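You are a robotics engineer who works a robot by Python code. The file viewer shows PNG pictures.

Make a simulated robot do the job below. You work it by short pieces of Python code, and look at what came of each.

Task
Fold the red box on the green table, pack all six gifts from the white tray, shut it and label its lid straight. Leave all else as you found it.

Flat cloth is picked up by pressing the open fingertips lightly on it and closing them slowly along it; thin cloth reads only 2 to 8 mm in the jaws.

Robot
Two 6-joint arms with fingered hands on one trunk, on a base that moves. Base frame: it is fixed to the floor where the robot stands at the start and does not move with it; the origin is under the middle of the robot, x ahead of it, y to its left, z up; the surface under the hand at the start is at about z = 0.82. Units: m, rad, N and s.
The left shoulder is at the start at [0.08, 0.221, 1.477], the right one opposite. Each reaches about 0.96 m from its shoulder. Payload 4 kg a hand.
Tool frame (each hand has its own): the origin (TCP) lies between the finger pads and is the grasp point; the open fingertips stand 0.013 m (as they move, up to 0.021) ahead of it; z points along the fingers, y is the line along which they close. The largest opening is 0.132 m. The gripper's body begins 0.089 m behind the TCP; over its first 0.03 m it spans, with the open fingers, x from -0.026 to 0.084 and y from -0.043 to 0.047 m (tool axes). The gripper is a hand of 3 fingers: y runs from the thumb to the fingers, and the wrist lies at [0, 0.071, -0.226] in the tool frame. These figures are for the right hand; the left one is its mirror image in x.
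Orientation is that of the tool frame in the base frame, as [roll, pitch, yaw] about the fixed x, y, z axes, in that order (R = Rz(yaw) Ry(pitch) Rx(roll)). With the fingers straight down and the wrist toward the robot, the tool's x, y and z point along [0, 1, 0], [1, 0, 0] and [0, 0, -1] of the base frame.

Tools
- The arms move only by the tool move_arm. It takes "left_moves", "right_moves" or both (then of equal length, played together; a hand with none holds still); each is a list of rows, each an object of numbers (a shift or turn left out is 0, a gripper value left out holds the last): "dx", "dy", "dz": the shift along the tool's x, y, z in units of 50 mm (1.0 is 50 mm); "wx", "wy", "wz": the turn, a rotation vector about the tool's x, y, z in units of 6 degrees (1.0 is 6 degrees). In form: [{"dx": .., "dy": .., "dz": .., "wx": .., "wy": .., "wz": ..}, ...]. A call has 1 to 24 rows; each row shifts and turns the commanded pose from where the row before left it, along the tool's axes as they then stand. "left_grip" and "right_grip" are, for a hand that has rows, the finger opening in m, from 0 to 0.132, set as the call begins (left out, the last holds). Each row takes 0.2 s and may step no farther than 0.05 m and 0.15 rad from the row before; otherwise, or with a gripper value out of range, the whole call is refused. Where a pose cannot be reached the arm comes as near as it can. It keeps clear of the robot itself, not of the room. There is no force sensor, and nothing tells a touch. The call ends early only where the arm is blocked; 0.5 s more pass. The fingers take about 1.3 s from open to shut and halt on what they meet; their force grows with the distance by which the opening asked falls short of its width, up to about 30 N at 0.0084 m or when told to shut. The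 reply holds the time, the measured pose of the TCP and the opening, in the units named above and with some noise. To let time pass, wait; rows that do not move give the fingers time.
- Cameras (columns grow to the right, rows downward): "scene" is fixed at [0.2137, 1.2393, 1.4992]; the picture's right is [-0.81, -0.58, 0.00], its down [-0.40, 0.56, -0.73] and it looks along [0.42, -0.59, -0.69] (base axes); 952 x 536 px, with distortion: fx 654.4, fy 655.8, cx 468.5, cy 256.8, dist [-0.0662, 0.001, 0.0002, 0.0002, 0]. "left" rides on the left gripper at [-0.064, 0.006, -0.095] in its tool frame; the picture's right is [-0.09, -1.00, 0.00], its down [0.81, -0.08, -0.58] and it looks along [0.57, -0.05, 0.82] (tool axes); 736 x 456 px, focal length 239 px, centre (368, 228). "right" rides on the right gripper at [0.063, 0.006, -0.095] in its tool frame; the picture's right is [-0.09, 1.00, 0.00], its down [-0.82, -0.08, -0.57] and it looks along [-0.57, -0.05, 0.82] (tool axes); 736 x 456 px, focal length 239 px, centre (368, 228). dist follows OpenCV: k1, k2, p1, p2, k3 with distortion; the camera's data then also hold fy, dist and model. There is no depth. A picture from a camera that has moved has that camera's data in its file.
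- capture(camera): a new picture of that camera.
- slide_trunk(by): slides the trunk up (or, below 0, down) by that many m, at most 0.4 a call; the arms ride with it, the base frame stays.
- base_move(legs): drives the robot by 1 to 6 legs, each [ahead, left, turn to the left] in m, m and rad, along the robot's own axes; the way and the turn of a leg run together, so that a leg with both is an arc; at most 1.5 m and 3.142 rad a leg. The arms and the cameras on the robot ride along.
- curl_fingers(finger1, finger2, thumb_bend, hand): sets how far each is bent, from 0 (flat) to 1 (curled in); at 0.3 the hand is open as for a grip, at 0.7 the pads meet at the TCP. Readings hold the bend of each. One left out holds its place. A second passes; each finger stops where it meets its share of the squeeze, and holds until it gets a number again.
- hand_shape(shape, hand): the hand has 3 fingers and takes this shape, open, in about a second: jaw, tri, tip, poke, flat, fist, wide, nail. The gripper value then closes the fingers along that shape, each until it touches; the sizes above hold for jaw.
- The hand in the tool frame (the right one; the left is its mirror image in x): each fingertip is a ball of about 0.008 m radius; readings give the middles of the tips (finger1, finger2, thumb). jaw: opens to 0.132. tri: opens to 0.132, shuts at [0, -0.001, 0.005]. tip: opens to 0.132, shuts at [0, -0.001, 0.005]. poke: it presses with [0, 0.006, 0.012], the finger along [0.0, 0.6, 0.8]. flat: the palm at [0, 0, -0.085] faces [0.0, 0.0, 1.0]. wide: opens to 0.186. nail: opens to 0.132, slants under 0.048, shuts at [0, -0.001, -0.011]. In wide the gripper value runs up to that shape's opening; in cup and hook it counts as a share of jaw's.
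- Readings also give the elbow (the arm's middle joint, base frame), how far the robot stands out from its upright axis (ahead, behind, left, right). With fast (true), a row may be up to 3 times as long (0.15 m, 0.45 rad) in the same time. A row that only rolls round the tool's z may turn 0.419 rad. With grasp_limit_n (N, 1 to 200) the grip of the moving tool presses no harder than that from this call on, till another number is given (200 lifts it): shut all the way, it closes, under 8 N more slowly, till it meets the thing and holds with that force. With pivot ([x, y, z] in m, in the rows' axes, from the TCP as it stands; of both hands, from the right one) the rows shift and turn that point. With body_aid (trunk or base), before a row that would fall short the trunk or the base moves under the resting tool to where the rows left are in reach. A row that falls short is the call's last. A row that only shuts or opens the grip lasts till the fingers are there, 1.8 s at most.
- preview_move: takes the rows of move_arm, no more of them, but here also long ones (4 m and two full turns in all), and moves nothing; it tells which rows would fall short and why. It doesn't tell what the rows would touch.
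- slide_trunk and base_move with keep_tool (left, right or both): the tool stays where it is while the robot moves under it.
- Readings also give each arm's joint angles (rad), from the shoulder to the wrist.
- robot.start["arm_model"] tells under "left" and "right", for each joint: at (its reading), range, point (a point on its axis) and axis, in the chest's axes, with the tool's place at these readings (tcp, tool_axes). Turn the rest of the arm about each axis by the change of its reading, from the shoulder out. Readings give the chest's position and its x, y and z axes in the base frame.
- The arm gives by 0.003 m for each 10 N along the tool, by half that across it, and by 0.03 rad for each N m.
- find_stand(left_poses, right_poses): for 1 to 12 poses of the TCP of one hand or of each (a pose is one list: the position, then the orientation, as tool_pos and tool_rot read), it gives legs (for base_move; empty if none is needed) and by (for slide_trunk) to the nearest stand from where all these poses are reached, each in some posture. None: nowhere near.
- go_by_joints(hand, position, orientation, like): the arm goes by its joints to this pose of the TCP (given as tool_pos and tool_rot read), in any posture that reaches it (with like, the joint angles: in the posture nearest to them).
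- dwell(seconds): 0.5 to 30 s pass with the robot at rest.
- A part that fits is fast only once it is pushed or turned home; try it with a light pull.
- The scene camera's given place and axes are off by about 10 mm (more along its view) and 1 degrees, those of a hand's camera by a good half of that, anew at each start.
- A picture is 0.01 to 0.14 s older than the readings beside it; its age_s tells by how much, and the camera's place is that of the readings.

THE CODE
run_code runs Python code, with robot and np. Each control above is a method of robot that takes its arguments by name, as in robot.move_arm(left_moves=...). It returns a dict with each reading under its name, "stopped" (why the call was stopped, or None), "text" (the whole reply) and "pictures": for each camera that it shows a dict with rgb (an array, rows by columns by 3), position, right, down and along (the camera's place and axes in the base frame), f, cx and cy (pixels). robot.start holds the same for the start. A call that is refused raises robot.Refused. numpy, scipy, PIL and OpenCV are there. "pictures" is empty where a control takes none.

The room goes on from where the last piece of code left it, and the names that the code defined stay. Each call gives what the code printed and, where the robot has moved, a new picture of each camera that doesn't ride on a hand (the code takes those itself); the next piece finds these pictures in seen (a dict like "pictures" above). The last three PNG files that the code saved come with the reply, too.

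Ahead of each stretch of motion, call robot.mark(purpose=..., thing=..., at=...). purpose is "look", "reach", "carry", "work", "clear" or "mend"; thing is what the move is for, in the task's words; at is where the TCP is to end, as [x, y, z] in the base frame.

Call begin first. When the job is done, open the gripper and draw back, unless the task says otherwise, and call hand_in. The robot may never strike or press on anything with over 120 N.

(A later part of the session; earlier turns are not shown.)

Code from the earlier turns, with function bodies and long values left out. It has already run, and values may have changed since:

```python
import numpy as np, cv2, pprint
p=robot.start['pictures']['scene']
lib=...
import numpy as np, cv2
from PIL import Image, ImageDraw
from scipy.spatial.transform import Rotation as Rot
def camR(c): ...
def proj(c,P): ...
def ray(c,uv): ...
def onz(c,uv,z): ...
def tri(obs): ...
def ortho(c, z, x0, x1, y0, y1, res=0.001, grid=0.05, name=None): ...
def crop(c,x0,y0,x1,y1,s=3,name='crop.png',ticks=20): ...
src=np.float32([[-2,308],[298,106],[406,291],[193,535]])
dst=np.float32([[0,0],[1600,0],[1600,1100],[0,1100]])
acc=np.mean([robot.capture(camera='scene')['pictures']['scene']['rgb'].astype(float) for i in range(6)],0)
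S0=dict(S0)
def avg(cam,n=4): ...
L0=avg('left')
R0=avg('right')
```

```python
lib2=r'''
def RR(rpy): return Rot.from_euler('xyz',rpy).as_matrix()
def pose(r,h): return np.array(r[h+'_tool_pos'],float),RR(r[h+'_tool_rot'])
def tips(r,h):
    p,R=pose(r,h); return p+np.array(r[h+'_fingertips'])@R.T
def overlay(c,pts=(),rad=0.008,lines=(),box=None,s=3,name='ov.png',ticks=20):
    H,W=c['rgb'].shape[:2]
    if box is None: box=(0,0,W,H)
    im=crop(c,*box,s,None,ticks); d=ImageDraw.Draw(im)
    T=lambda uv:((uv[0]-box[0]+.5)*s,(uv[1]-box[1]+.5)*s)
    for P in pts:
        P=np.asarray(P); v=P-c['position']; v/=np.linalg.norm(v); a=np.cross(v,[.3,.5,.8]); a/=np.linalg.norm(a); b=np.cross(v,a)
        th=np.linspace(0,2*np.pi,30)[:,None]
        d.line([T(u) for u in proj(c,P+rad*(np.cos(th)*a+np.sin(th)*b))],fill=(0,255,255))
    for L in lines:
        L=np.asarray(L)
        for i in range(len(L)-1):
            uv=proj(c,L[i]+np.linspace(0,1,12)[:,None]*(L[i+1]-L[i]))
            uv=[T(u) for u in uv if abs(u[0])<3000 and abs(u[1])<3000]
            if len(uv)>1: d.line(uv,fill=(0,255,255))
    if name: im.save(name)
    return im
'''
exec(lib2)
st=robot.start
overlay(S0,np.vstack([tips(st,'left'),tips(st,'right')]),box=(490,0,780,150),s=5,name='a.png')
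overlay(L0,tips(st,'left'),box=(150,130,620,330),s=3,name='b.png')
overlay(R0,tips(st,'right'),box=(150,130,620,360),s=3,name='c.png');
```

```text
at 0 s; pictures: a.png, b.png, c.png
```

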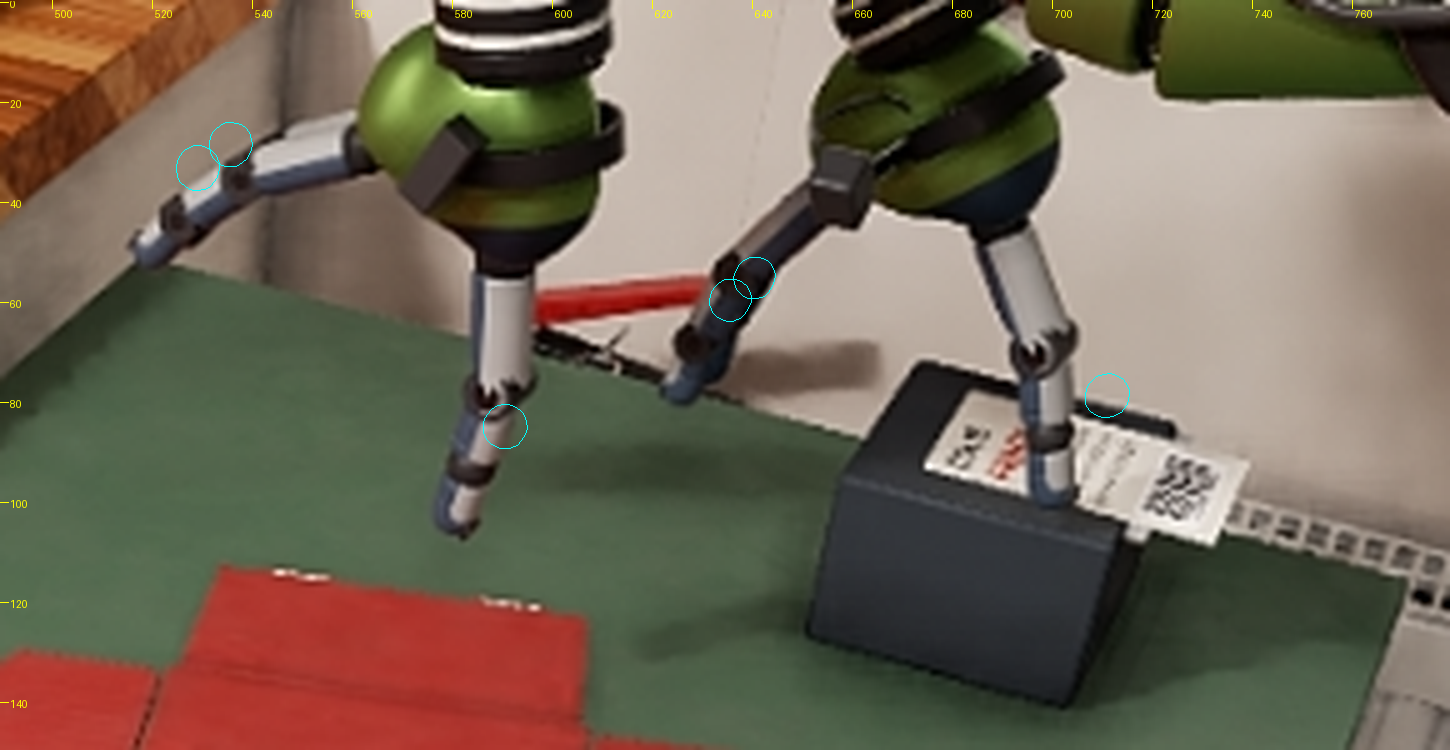

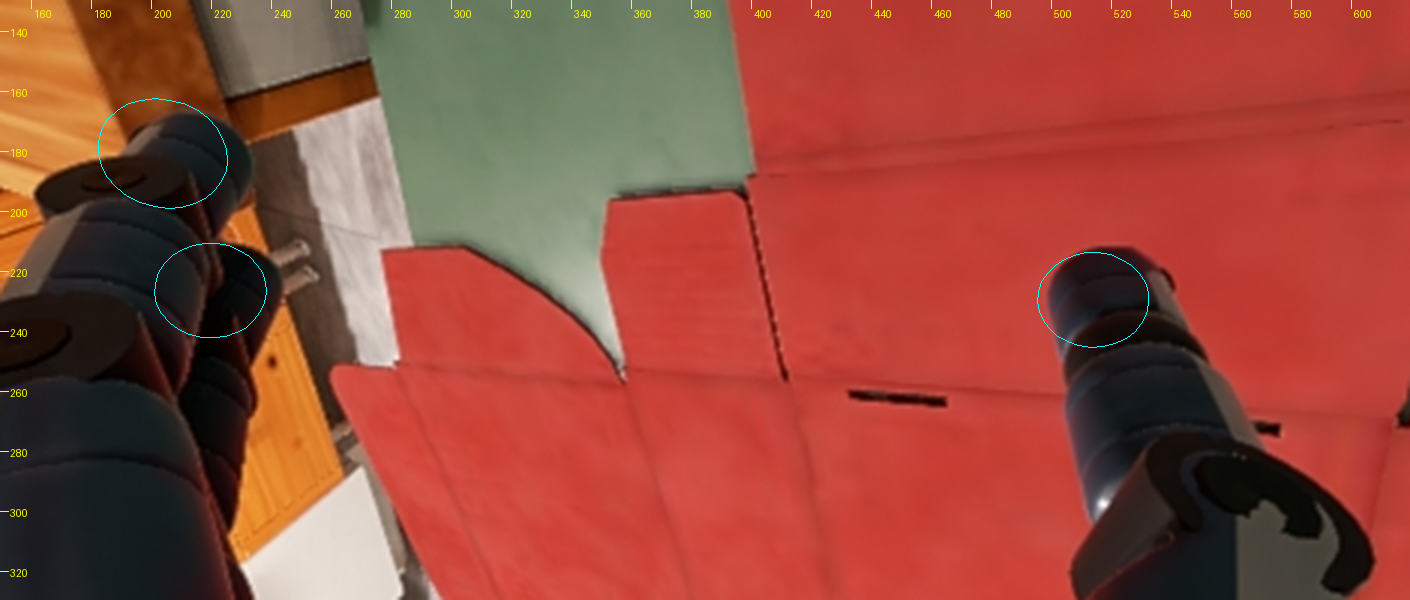

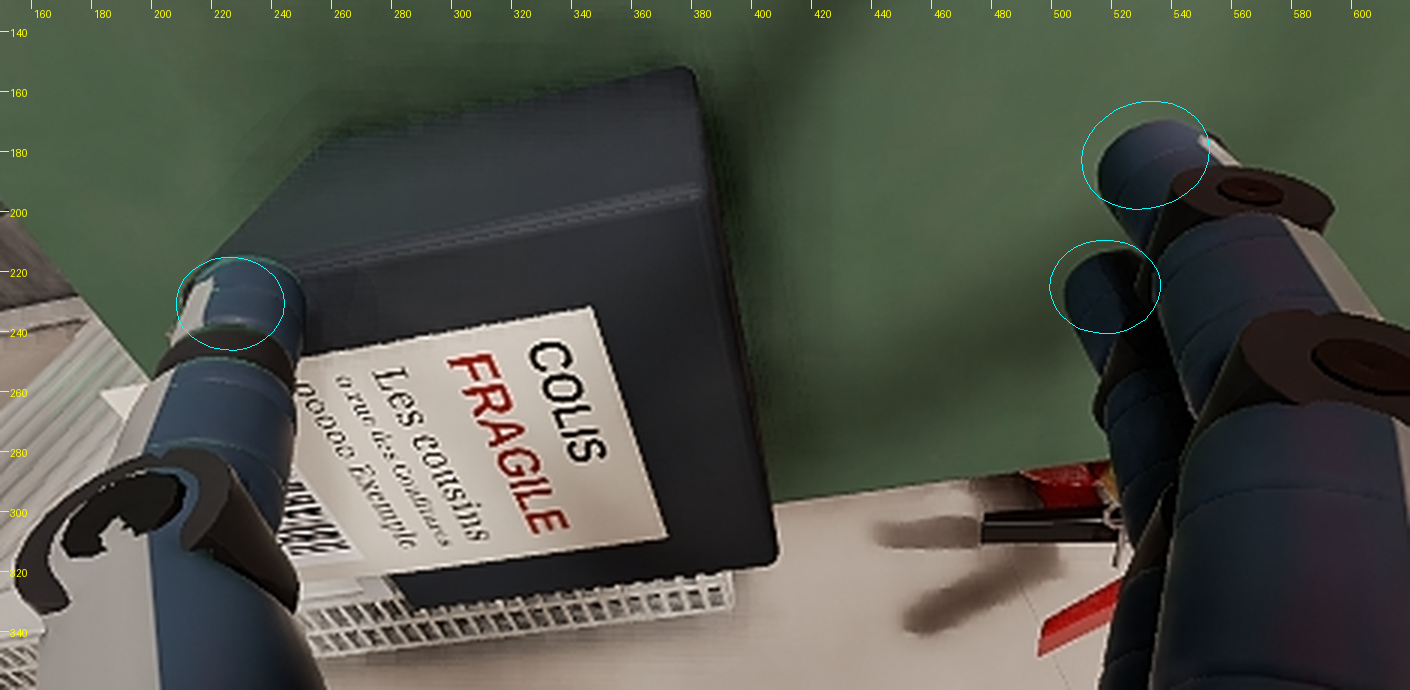

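```python
from scipy.optimize import least_squares
lib3=r'''
CAL={'scene':np.zeros(6),'left':np.zeros(6),'right':np.zeros(6)}
def fix(c,d=None):
    if d is None: d=CAL[c['name']]
    raw=c.get('raw',c)
    R=camR(raw); U,_,Vt=np.linalg.svd(R); R=U@Vt
    q=dict(raw); q['raw']=raw
    q['position']=np.asarray(raw['position'])+d[:3]@R
    R2=Rot.from_rotvec(d[3:]).as_matrix()@R
    q['right'],q['down'],q['along']=R2
    return q
'''
exec(lib3)
S0['name']='scene';L0['name']='left';R0['name']='right'
def o2p(c,col,row,z=0.823,x1=1.05,y1=0.8,res=0.0006): return proj(c,np.array([x1-row*res,y1-col*res,z]))
pairs=[((1032,451),(931,472)),((1127,681),(1014,695)),((777,541),(689,551)),((882,796),(786,801)),((399,697),(332,691)),((145,815),(95,801)),((741,192),(663,210)),((859,405),(770,421)),((795,605),(709,614)),((427,756),(362,750)),((738,976),(650,971)),((239,657),(185,654))]
FREE=[] # (obs list, plane flag)
for i,(a,b) in enumerate(pairs):
    ob=[(L0,o2p(L0,*a)),(S0,o2p(S0,*b))]
    if i==1: ob.append((R0,np.array([975/2-.25,153/2-.25])))
    FREE.append((ob,True))
cp=lambda x,y,x0,y0,s:np.array([x0+x/s-.5,y0+y/s-.5])
# label corners
FREE.append(([(R0,cp(591,307,150,130,3)),(S0,cp(924,466,490,0,5))],False))
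FREE.append(([(R0,cp(668,538,150,130,3)),(S0,cp(974,389,490,0,5))],False))
FREE.append(([(R0,cp(101,391,150,130,3)),(S0,cp(1215,546,490,0,5))],False))
tl,tr=tips(st,'left'),tips(st,'right')
KN=[(S0,tl[2],cp(457,513,490,0,5),1),(S0,tl[1],cp(151,245,490,0,5),1),(S0,tr[2],cp(1052,484,490,0,5),1),(S0,tr[0],cp(681,384,490,0,5),1),
 (L0,tl[0],cp(189,165,150,130,3),4),(L0,tl[1],cp(228,290,150,130,3),4),(L0,tl[2],cp(1110,297,150,130,3),4),
 (R0,tr[0],cp(1159,172,150,130,3),4),(R0,tr[1],cp(1116,296,150,130,3),4),(R0,tr[2],cp(241,305,150,130,3),4)]
def bundle(verbose=True):
    names=['scene','left','right']
    P0=[tri([(fix(c),uv) for c,uv in ob])[0] for ob,_ in FREE]
    x0=np.concatenate([CAL[n] for n in names]+[[0.823]]+P0)
    def res(x):
        cal={n:x[6*i:6*i+6] for i,n in enumerate(names)}; zt=x[18]; P=x[19:].reshape(-1,3)
        r=[cal['scene'][:3]/[.01,.01,.02],cal['scene'][3:]/0.0175]
        for n in names[1:]: r+=[cal[n][:3]/0.004,cal[n][3:]/0.009]
        r.append([(zt-0.823)/0.006])
        cache={}
        def F(c):
            if id(c) not in cache: cache[id(c)]=fix(c,cal[c['name']])
            return cache[id(c)]
        for (ob,pl),p in zip(FREE,P):
            for c,uv in ob: r.append((proj(F(c),p)-uv)/0.8)
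            if pl: r.append([(p[2]-zt)/0.001])
        for c,p,uv,s in KN: r.append((proj(F(c),p)-uv)/s)
        return np.concatenate(r)
    s=least_squares(res,x0,loss='soft_l1',f_scale=2,x_scale=0.01)
    for i,n in enumerate(names): CAL[n]=s.x[6*i:6*i+6]
    if verbose:
        np.set_printoptions(precision=4,suppress=True,linewidth=160)
        print(CAL,'zt',s.x[18],'rms',np.sqrt(np.mean(s.fun**2)),np.abs(s.fun).max())
        C=np.linalg.inv(s.jac.T@s.jac); print('sd z',np.sqrt(C[18,18]),np.sqrt(np.diag(C)[19:22]))
    return s.x[18],s.x[19:].reshape(-1,3)
zt,P=bundle(); print(P)
ortho(fix(L0),zt,0.35,1.05,0.1,0.8,res=0.0006,name='topL.png');
ortho(fix(S0),zt,0.35,1.05,0.1,0.8,res=0.0006,name='topS.png');
ortho(fix(S0),zt-0.003,0.25,1.25,-0.15,1.35,res=0.001,name='top.png');
```

```text
{'scene': array([ 0.0099, -0.0054, -0.0006, -0.0167, -0.0096,  0.013 ]), 'left': array([-0.0024,  0.0001,  0.0001, -0.0074,  0.0047, -0.0033]), 'right': array([-0.0023, -0.001 , -0.0006, -0.0019,  0.0001,  0.0039])} zt 0.8233231953918857 rms 0.3274754231813793 1.0850817796018362
sd z 0.001435080539754036 [0.0015 0.0012 0.0016]
[[ 0.7825  0.1797  0.8234]
 [ 0.6436  0.1236  0.8232]
 [ 0.7297  0.3337  0.8231]
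 [ 0.5759  0.2714  0.8233]
 [ 0.6385  0.5604  0.8232]
 [ 0.5694  0.709   0.8235]
 [ 0.9396  0.3533  0.8235]
 [ 0.811   0.2836  0.8233]
 [ 0.6909  0.3224  0.8235]
 [ 0.6028  0.542   0.8235]
 [ 0.4693  0.3581  0.8233]
 [ 0.6617  0.6527  0.8232]
 [ 0.5441  0.055   0.8944]
 [ 0.5536 -0.0239  0.8928]
 [ 0.4305  0.0408  0.8933]]
at 0 s; pictures: topL.png, topS.png, top.png
```

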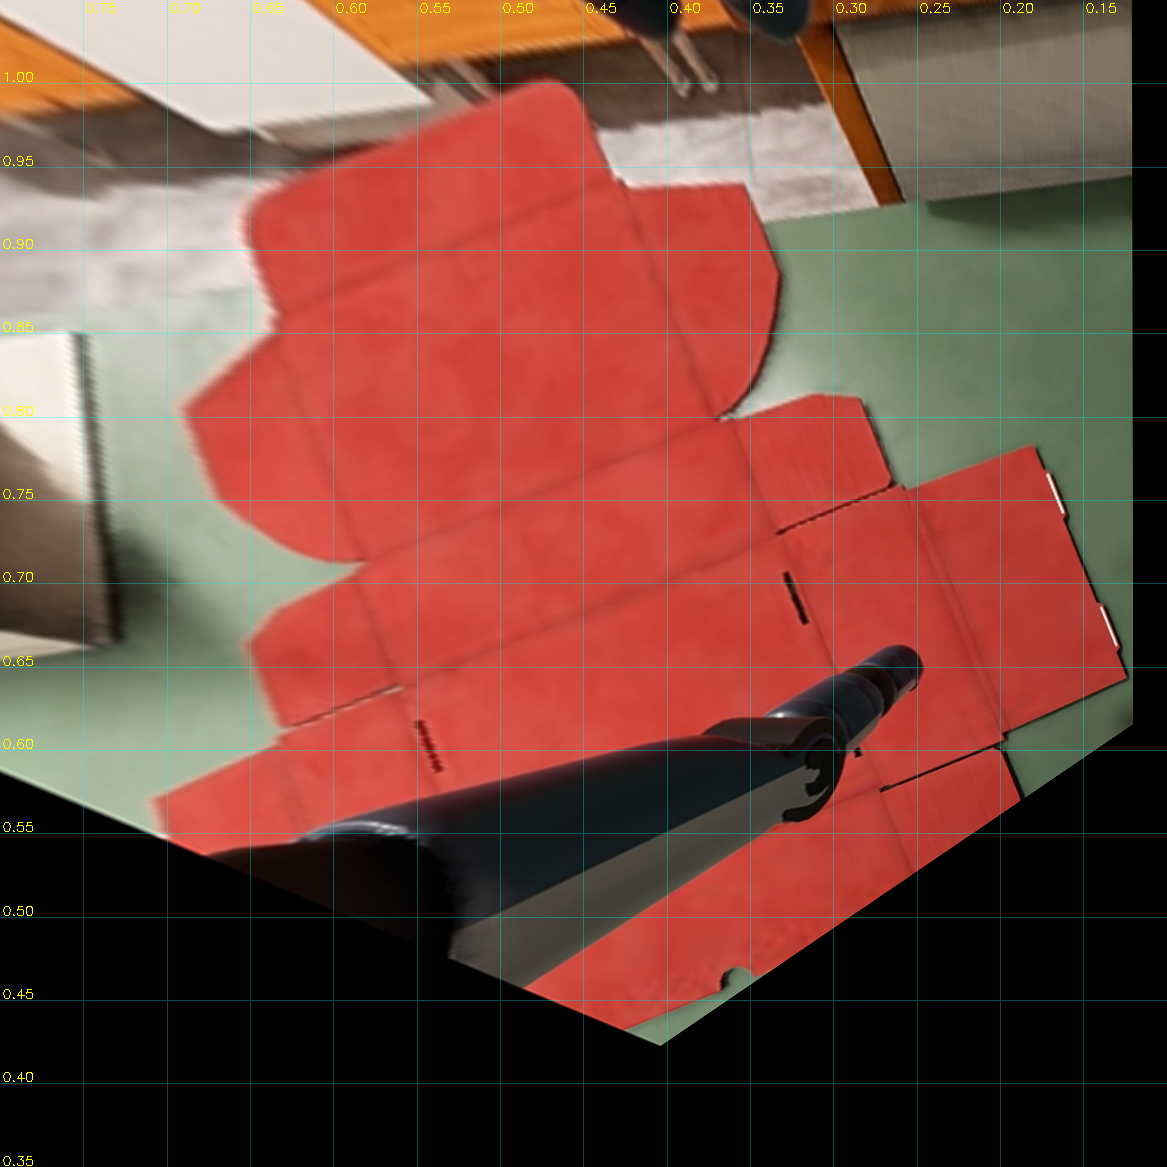

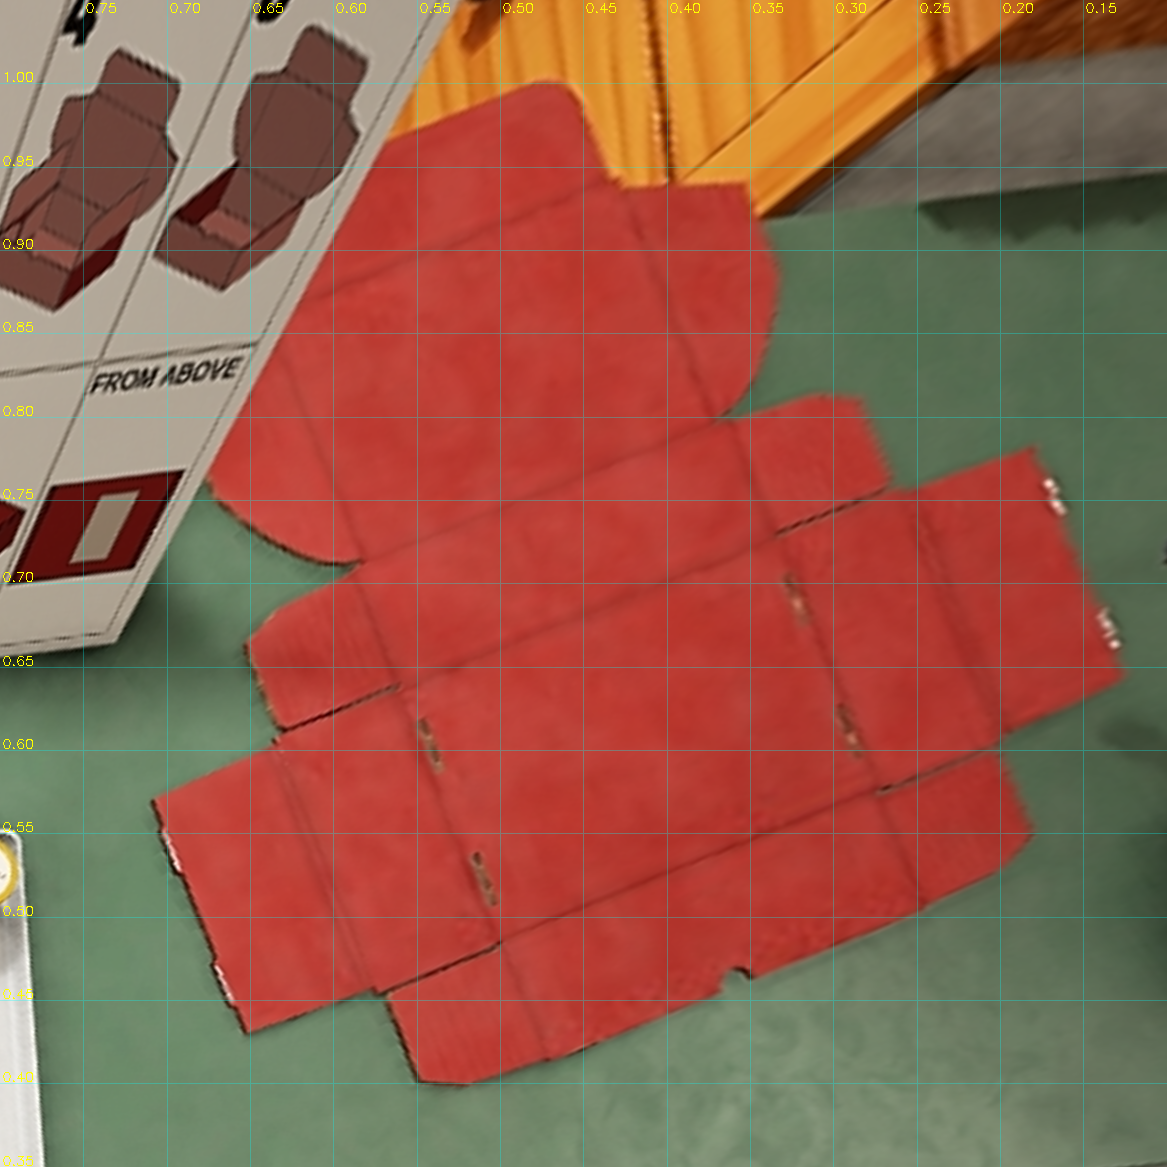

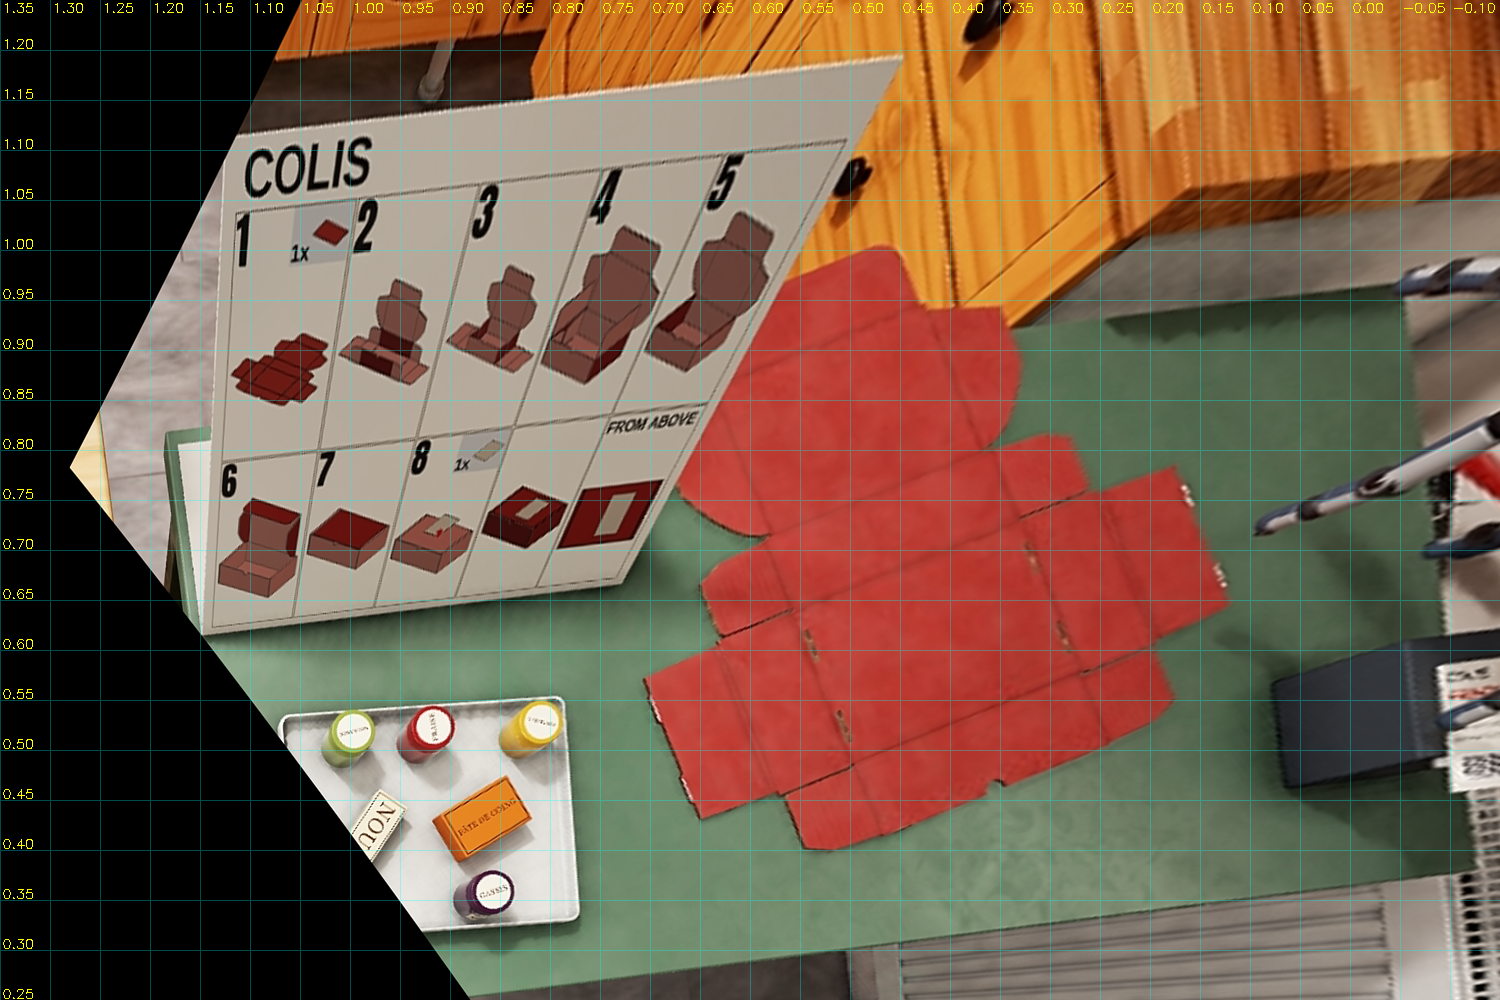

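```python
lib4=r'''
class Fr:
    # box frame: a (x) toward the back/lid, b (y) to the left, c up from the table
    def __init__(s,x,y,th,z=0.8205): s.o=np.array([x,y,z]); s.th=th; s.R=Rot.from_euler('z',th).as_matrix()
    def w(s,p): return s.o+np.asarray(p,float)@s.R.T
    def l(s,p): return (np.asarray(p,float)-s.o)@s.R
    def __repr__(s): return 'Fr(%.4f,%.4f,%.2f deg)'%(s.o[0],s.o[1],np.degrees(s.th))
def orthoF(c,F,h,a0,a1,b0,b1,res=0.0005,grid=0.02,name=None):
    q=dict(c); q['position']=F.l(c['position'])
    for k in ['right','down','along']: q[k]=np.asarray(c[k])@F.R
    return ortho(q,h,a0,a1,b0,b1,res,grid,name)
'''
exec(lib4)
B=Fr(0.6072,0.416,np.radians(21.95))
orthoF(fix(S0),B,0.003,-0.2,0.42,-0.32,0.32,res=0.0005,grid=0.04,name='a.png');
orthoF(fix(L0),B,0.003,-0.12,0.42,-0.32,0.0,res=0.0004,grid=0.02,name='b.png');
```

```text
at 0 s; pictures: a.png, b.png
```

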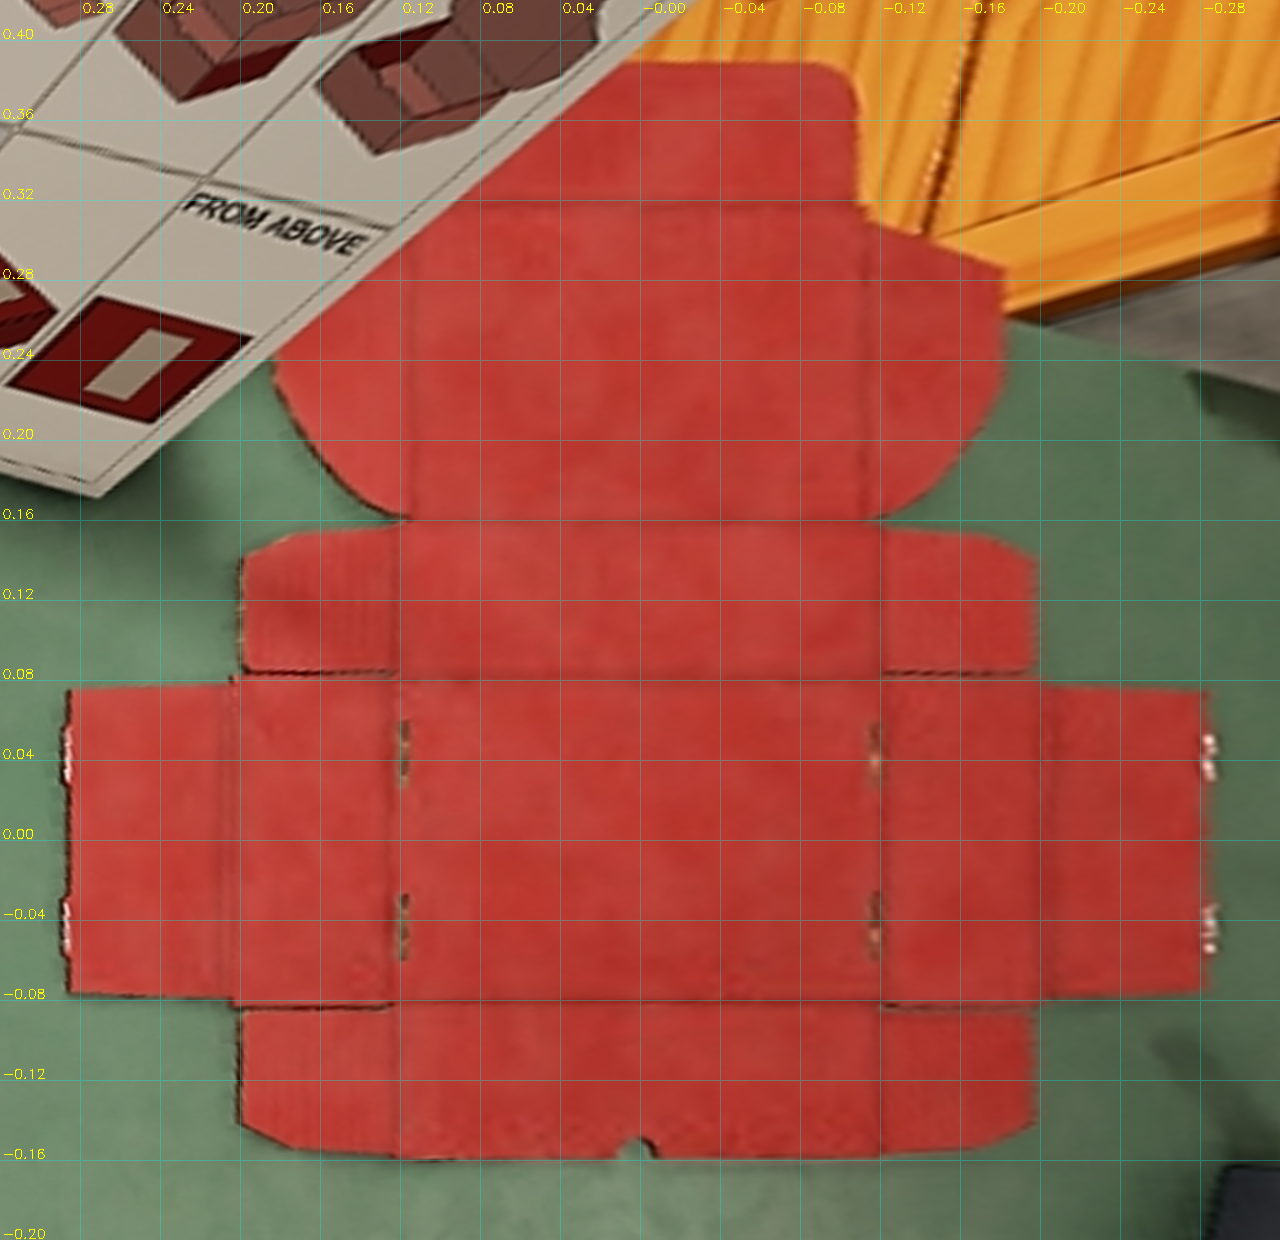

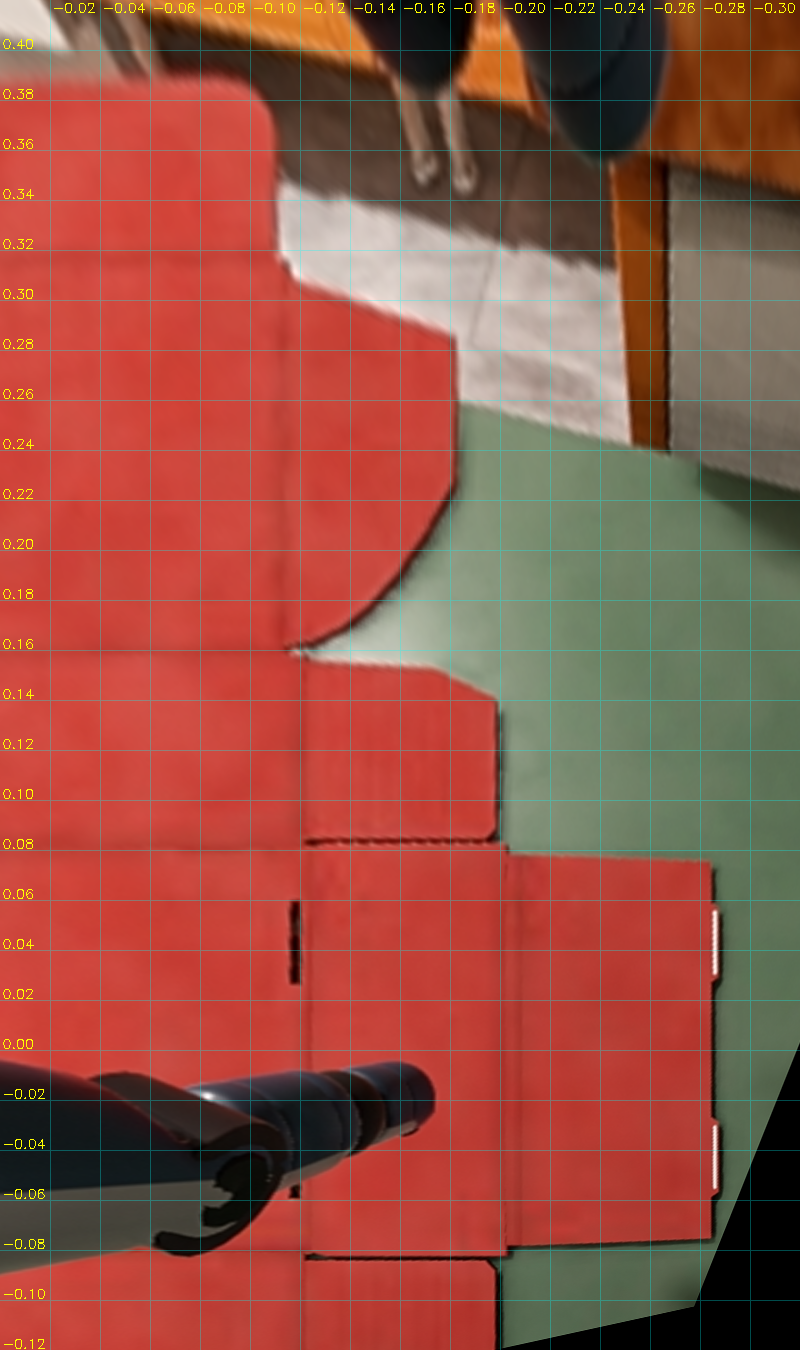

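```python
S=fix(S0);L=fix(L0);R_=fix(R0)
crop(S0,640,250,952,536,4,'a.png');crop(S0,380,0,600,150,5,'b.png');crop(L0,100,0,460,456,3,'c.png')
for z in (0.15,0.2,0.25,0.3):
    print(z,[onz(S,u,z)[:2] for u in [(770,320),(712,420),(735,360),(880,345),(860,440),(905,478)]])
print('table front',[onz(S,u,0.8205) for u in [(770,116),(615,535),(520,53),(63,457)]])
lib5=r'''
AM=robot.start['arm_model']
def fk_chest(h,q,links=False):
    m=AM[h]; R=np.eye(3); t=np.zeros(3); pts=[]
    for i in range(7):
        ax=np.array(m['axis'][i]); p=np.array(m['point'][i]); pts.append(R@p+t)
        if i==2: continue
        Ri=Rot.from_rotvec(ax/np.linalg.norm(ax)*(q[i]-m['at'][i])).as_matrix()
        t=R@(p-Ri@p)+t; R=R@Ri
    out=R@np.array(m['tcp'])+t, R@np.array(m['tool_axes']).T
    return out+(np.array(pts),) if links else out
IDX=[0,1,3,4,5,6]
def ik_all(h,p,R):
    # p,R in chest axes; closed form start (spherical wrist), returns list of q
    m=AM[h]; A=[np.array(a) for a in m['axis']]; Pt=[np.array(a) for a in m['point']]
    R0=np.array(m['tool_axes']).T; wt=R0.T@(Pt[5]-np.array(m['tcp']))
    w=p+R@wt; s=Pt[1]; d=w-s
    l1=np.linalg.norm(Pt[3]-Pt[1]); l2=np.linalg.norm(Pt[5]-Pt[3]); D=np.linalg.norm(d)
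    if D>l1+l2-1e-4: return []
    d0=Pt[5]-s; D0=np.linalg.norm(d0)
    el=lambda D:np.arccos(np.clip((D*D-l1*l1-l2*l2)/(2*l1*l2),-1,1))
    sh=lambda d,D:np.arctan2(d[2],np.hypot(d[0],d[1]))-np.arccos(np.clip((l1*l1+D*D-l2*l2)/(2*l1*D),-1,1))
    q=np.array(m['at'],float)
    q[0]+=np.sign(A[0][2])*(np.arctan2(d[1],d[0])-np.arctan2(d0[1],d0[0]))
    q[1]+=sh(d,D)-sh(d0,D0); q[3]+=el(D)-el(D0)
    rot=lambda i,a:Rot.from_rotvec(A[i]/np.linalg.norm(A[i])*a).as_matrix()
    R3=rot(0,q[0]-m['at'][0])@rot(1,q[1]-m['at'][1])@rot(3,q[3]-m['at'][3])
    # wrist zero configuration
    Z4=rot(4,-m['at'][4]); Z=Z4@rot(5,-m['at'][5]); a4=A[4]/np.linalg.norm(A[4]); a5=Z4@A[5]; a6=Z@A[6]; Rz=Z@rot(6,-m['at'][6])@R0
    a5=a5-a4*(a4@a5); a5/=np.linalg.norm(a5); sg=np.sign(a4@a6)
    Bm=np.array([a4,a5,np.cross(a4,a5)]).T
    M=Bm.T@(R3.T@R@Rz.T)@Bm
    e=Rot.from_matrix(M).as_euler('XYX'); out=[]
    wrap=lambda a:(a+np.pi)%(2*np.pi)-np.pi
    for a,b,c in [e,(e[0]+np.pi,-e[1],e[2]+np.pi)]:
        qq=q.copy(); qq[4]=wrap(a); qq[5]=b; qq[6]=wrap(sg*c); out.append(qq)
    return out
def margin(h,q):
    r=np.array(AM[h]['range']); return np.min(np.minimum(q-r[:,0],r[:,1]-q)[IDX])
def ik(h,p,R,chest,near=None):
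    cp_,cR=chest
    sols=ik_all(h,cR.T@(np.asarray(p)-cp_),cR.T@R)
    if not sols: return None
    if near is None: return max(sols,key=lambda q:margin(h,q))
    return min(sols,key=lambda q:np.abs(q-near).sum())
def chest_of(r): return np.array(r['chest position']),np.array(r['chest axes']).T
def TR(z,y):
    z=np.asarray(z,float); z=z/np.linalg.norm(z); y=np.asarray(y,float); y=y-z*(y@z); y/=np.linalg.norm(y)
    return np.array([np.cross(y,z),y,z]).T
'''
exec(lib5)
for h in ['left','right']:
    p,R=pose(st,h); print(ik(h,p,R,chest_of(st)),st[h+'_joint angles'])
    q=np.array([.3,.5,0,1.2,.7,-1.1,2.0]); print(ik_all(h,*fk_chest(h,q)))
```

```text
0.15 [array([ 0.2127, -0.2857]), array([0.2303, 0.1357]), array([ 0.2471, -0.0831]), array([-0.0744, -0.3783]), array([-0.0934, -0.022 ]), array([-0.2082,  0.0234])]
0.2 [array([ 0.2125, -0.2297]), array([0.2294, 0.1761]), array([ 0.2456, -0.0345]), array([-0.064 , -0.3188]), array([-0.0822,  0.0243]), array([-0.1928,  0.068 ])]
0.25 [array([ 0.2124, -0.1736]), array([0.2286, 0.2166]), array([0.2442, 0.014 ]), array([-0.0536, -0.2594]), array([-0.0711,  0.0706]), array([-0.1775,  0.1126])]
0.3 [array([ 0.2122, -0.1176]), array([0.2277, 0.257 ]), array([0.2427, 0.0626]), array([-0.0432, -0.1999]), array([-0.06  ,  0.1168]), array([-0.1621,  0.1572])]
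table front [array([ 0.3823, -0.1222,  0.8205]), array([0.2519, 0.8805, 0.8205]), array([ 0.9573, -0.0443,  0.8205]), array([0.8156, 1.1841, 0.8205])]
[ 0.0027  0.6569  0.      0.951   0.001  -1.8076 -0.0047] [0.0, 0.641, 0.0, 0.986, 0.0, -1.824, 0.0]
[array([ 0.2996,  0.5001,  0.    ,  1.1998, -2.4417,  1.0997, -1.1414]), array([ 0.2996,  0.5001,  0.    ,  1.1998,  0.6999, -1.0997,  2.0002])]
[-0.4895  0.8236  0.      0.5393 -2.8071  1.9802 -2.6173] [-0.49, 0.784, 0.0, 0.627, 0.342, -2.021, 0.543]
[array([ 0.2985,  0.4994,  0.    ,  1.2003, -2.4423,  1.0989, -1.1405]), array([ 0.2985,  0.4994,  0.    ,  1.2003,  0.6993, -1.0989,  2.0011])]
at 0 s; pictures: a.png, b.png, c.png
```

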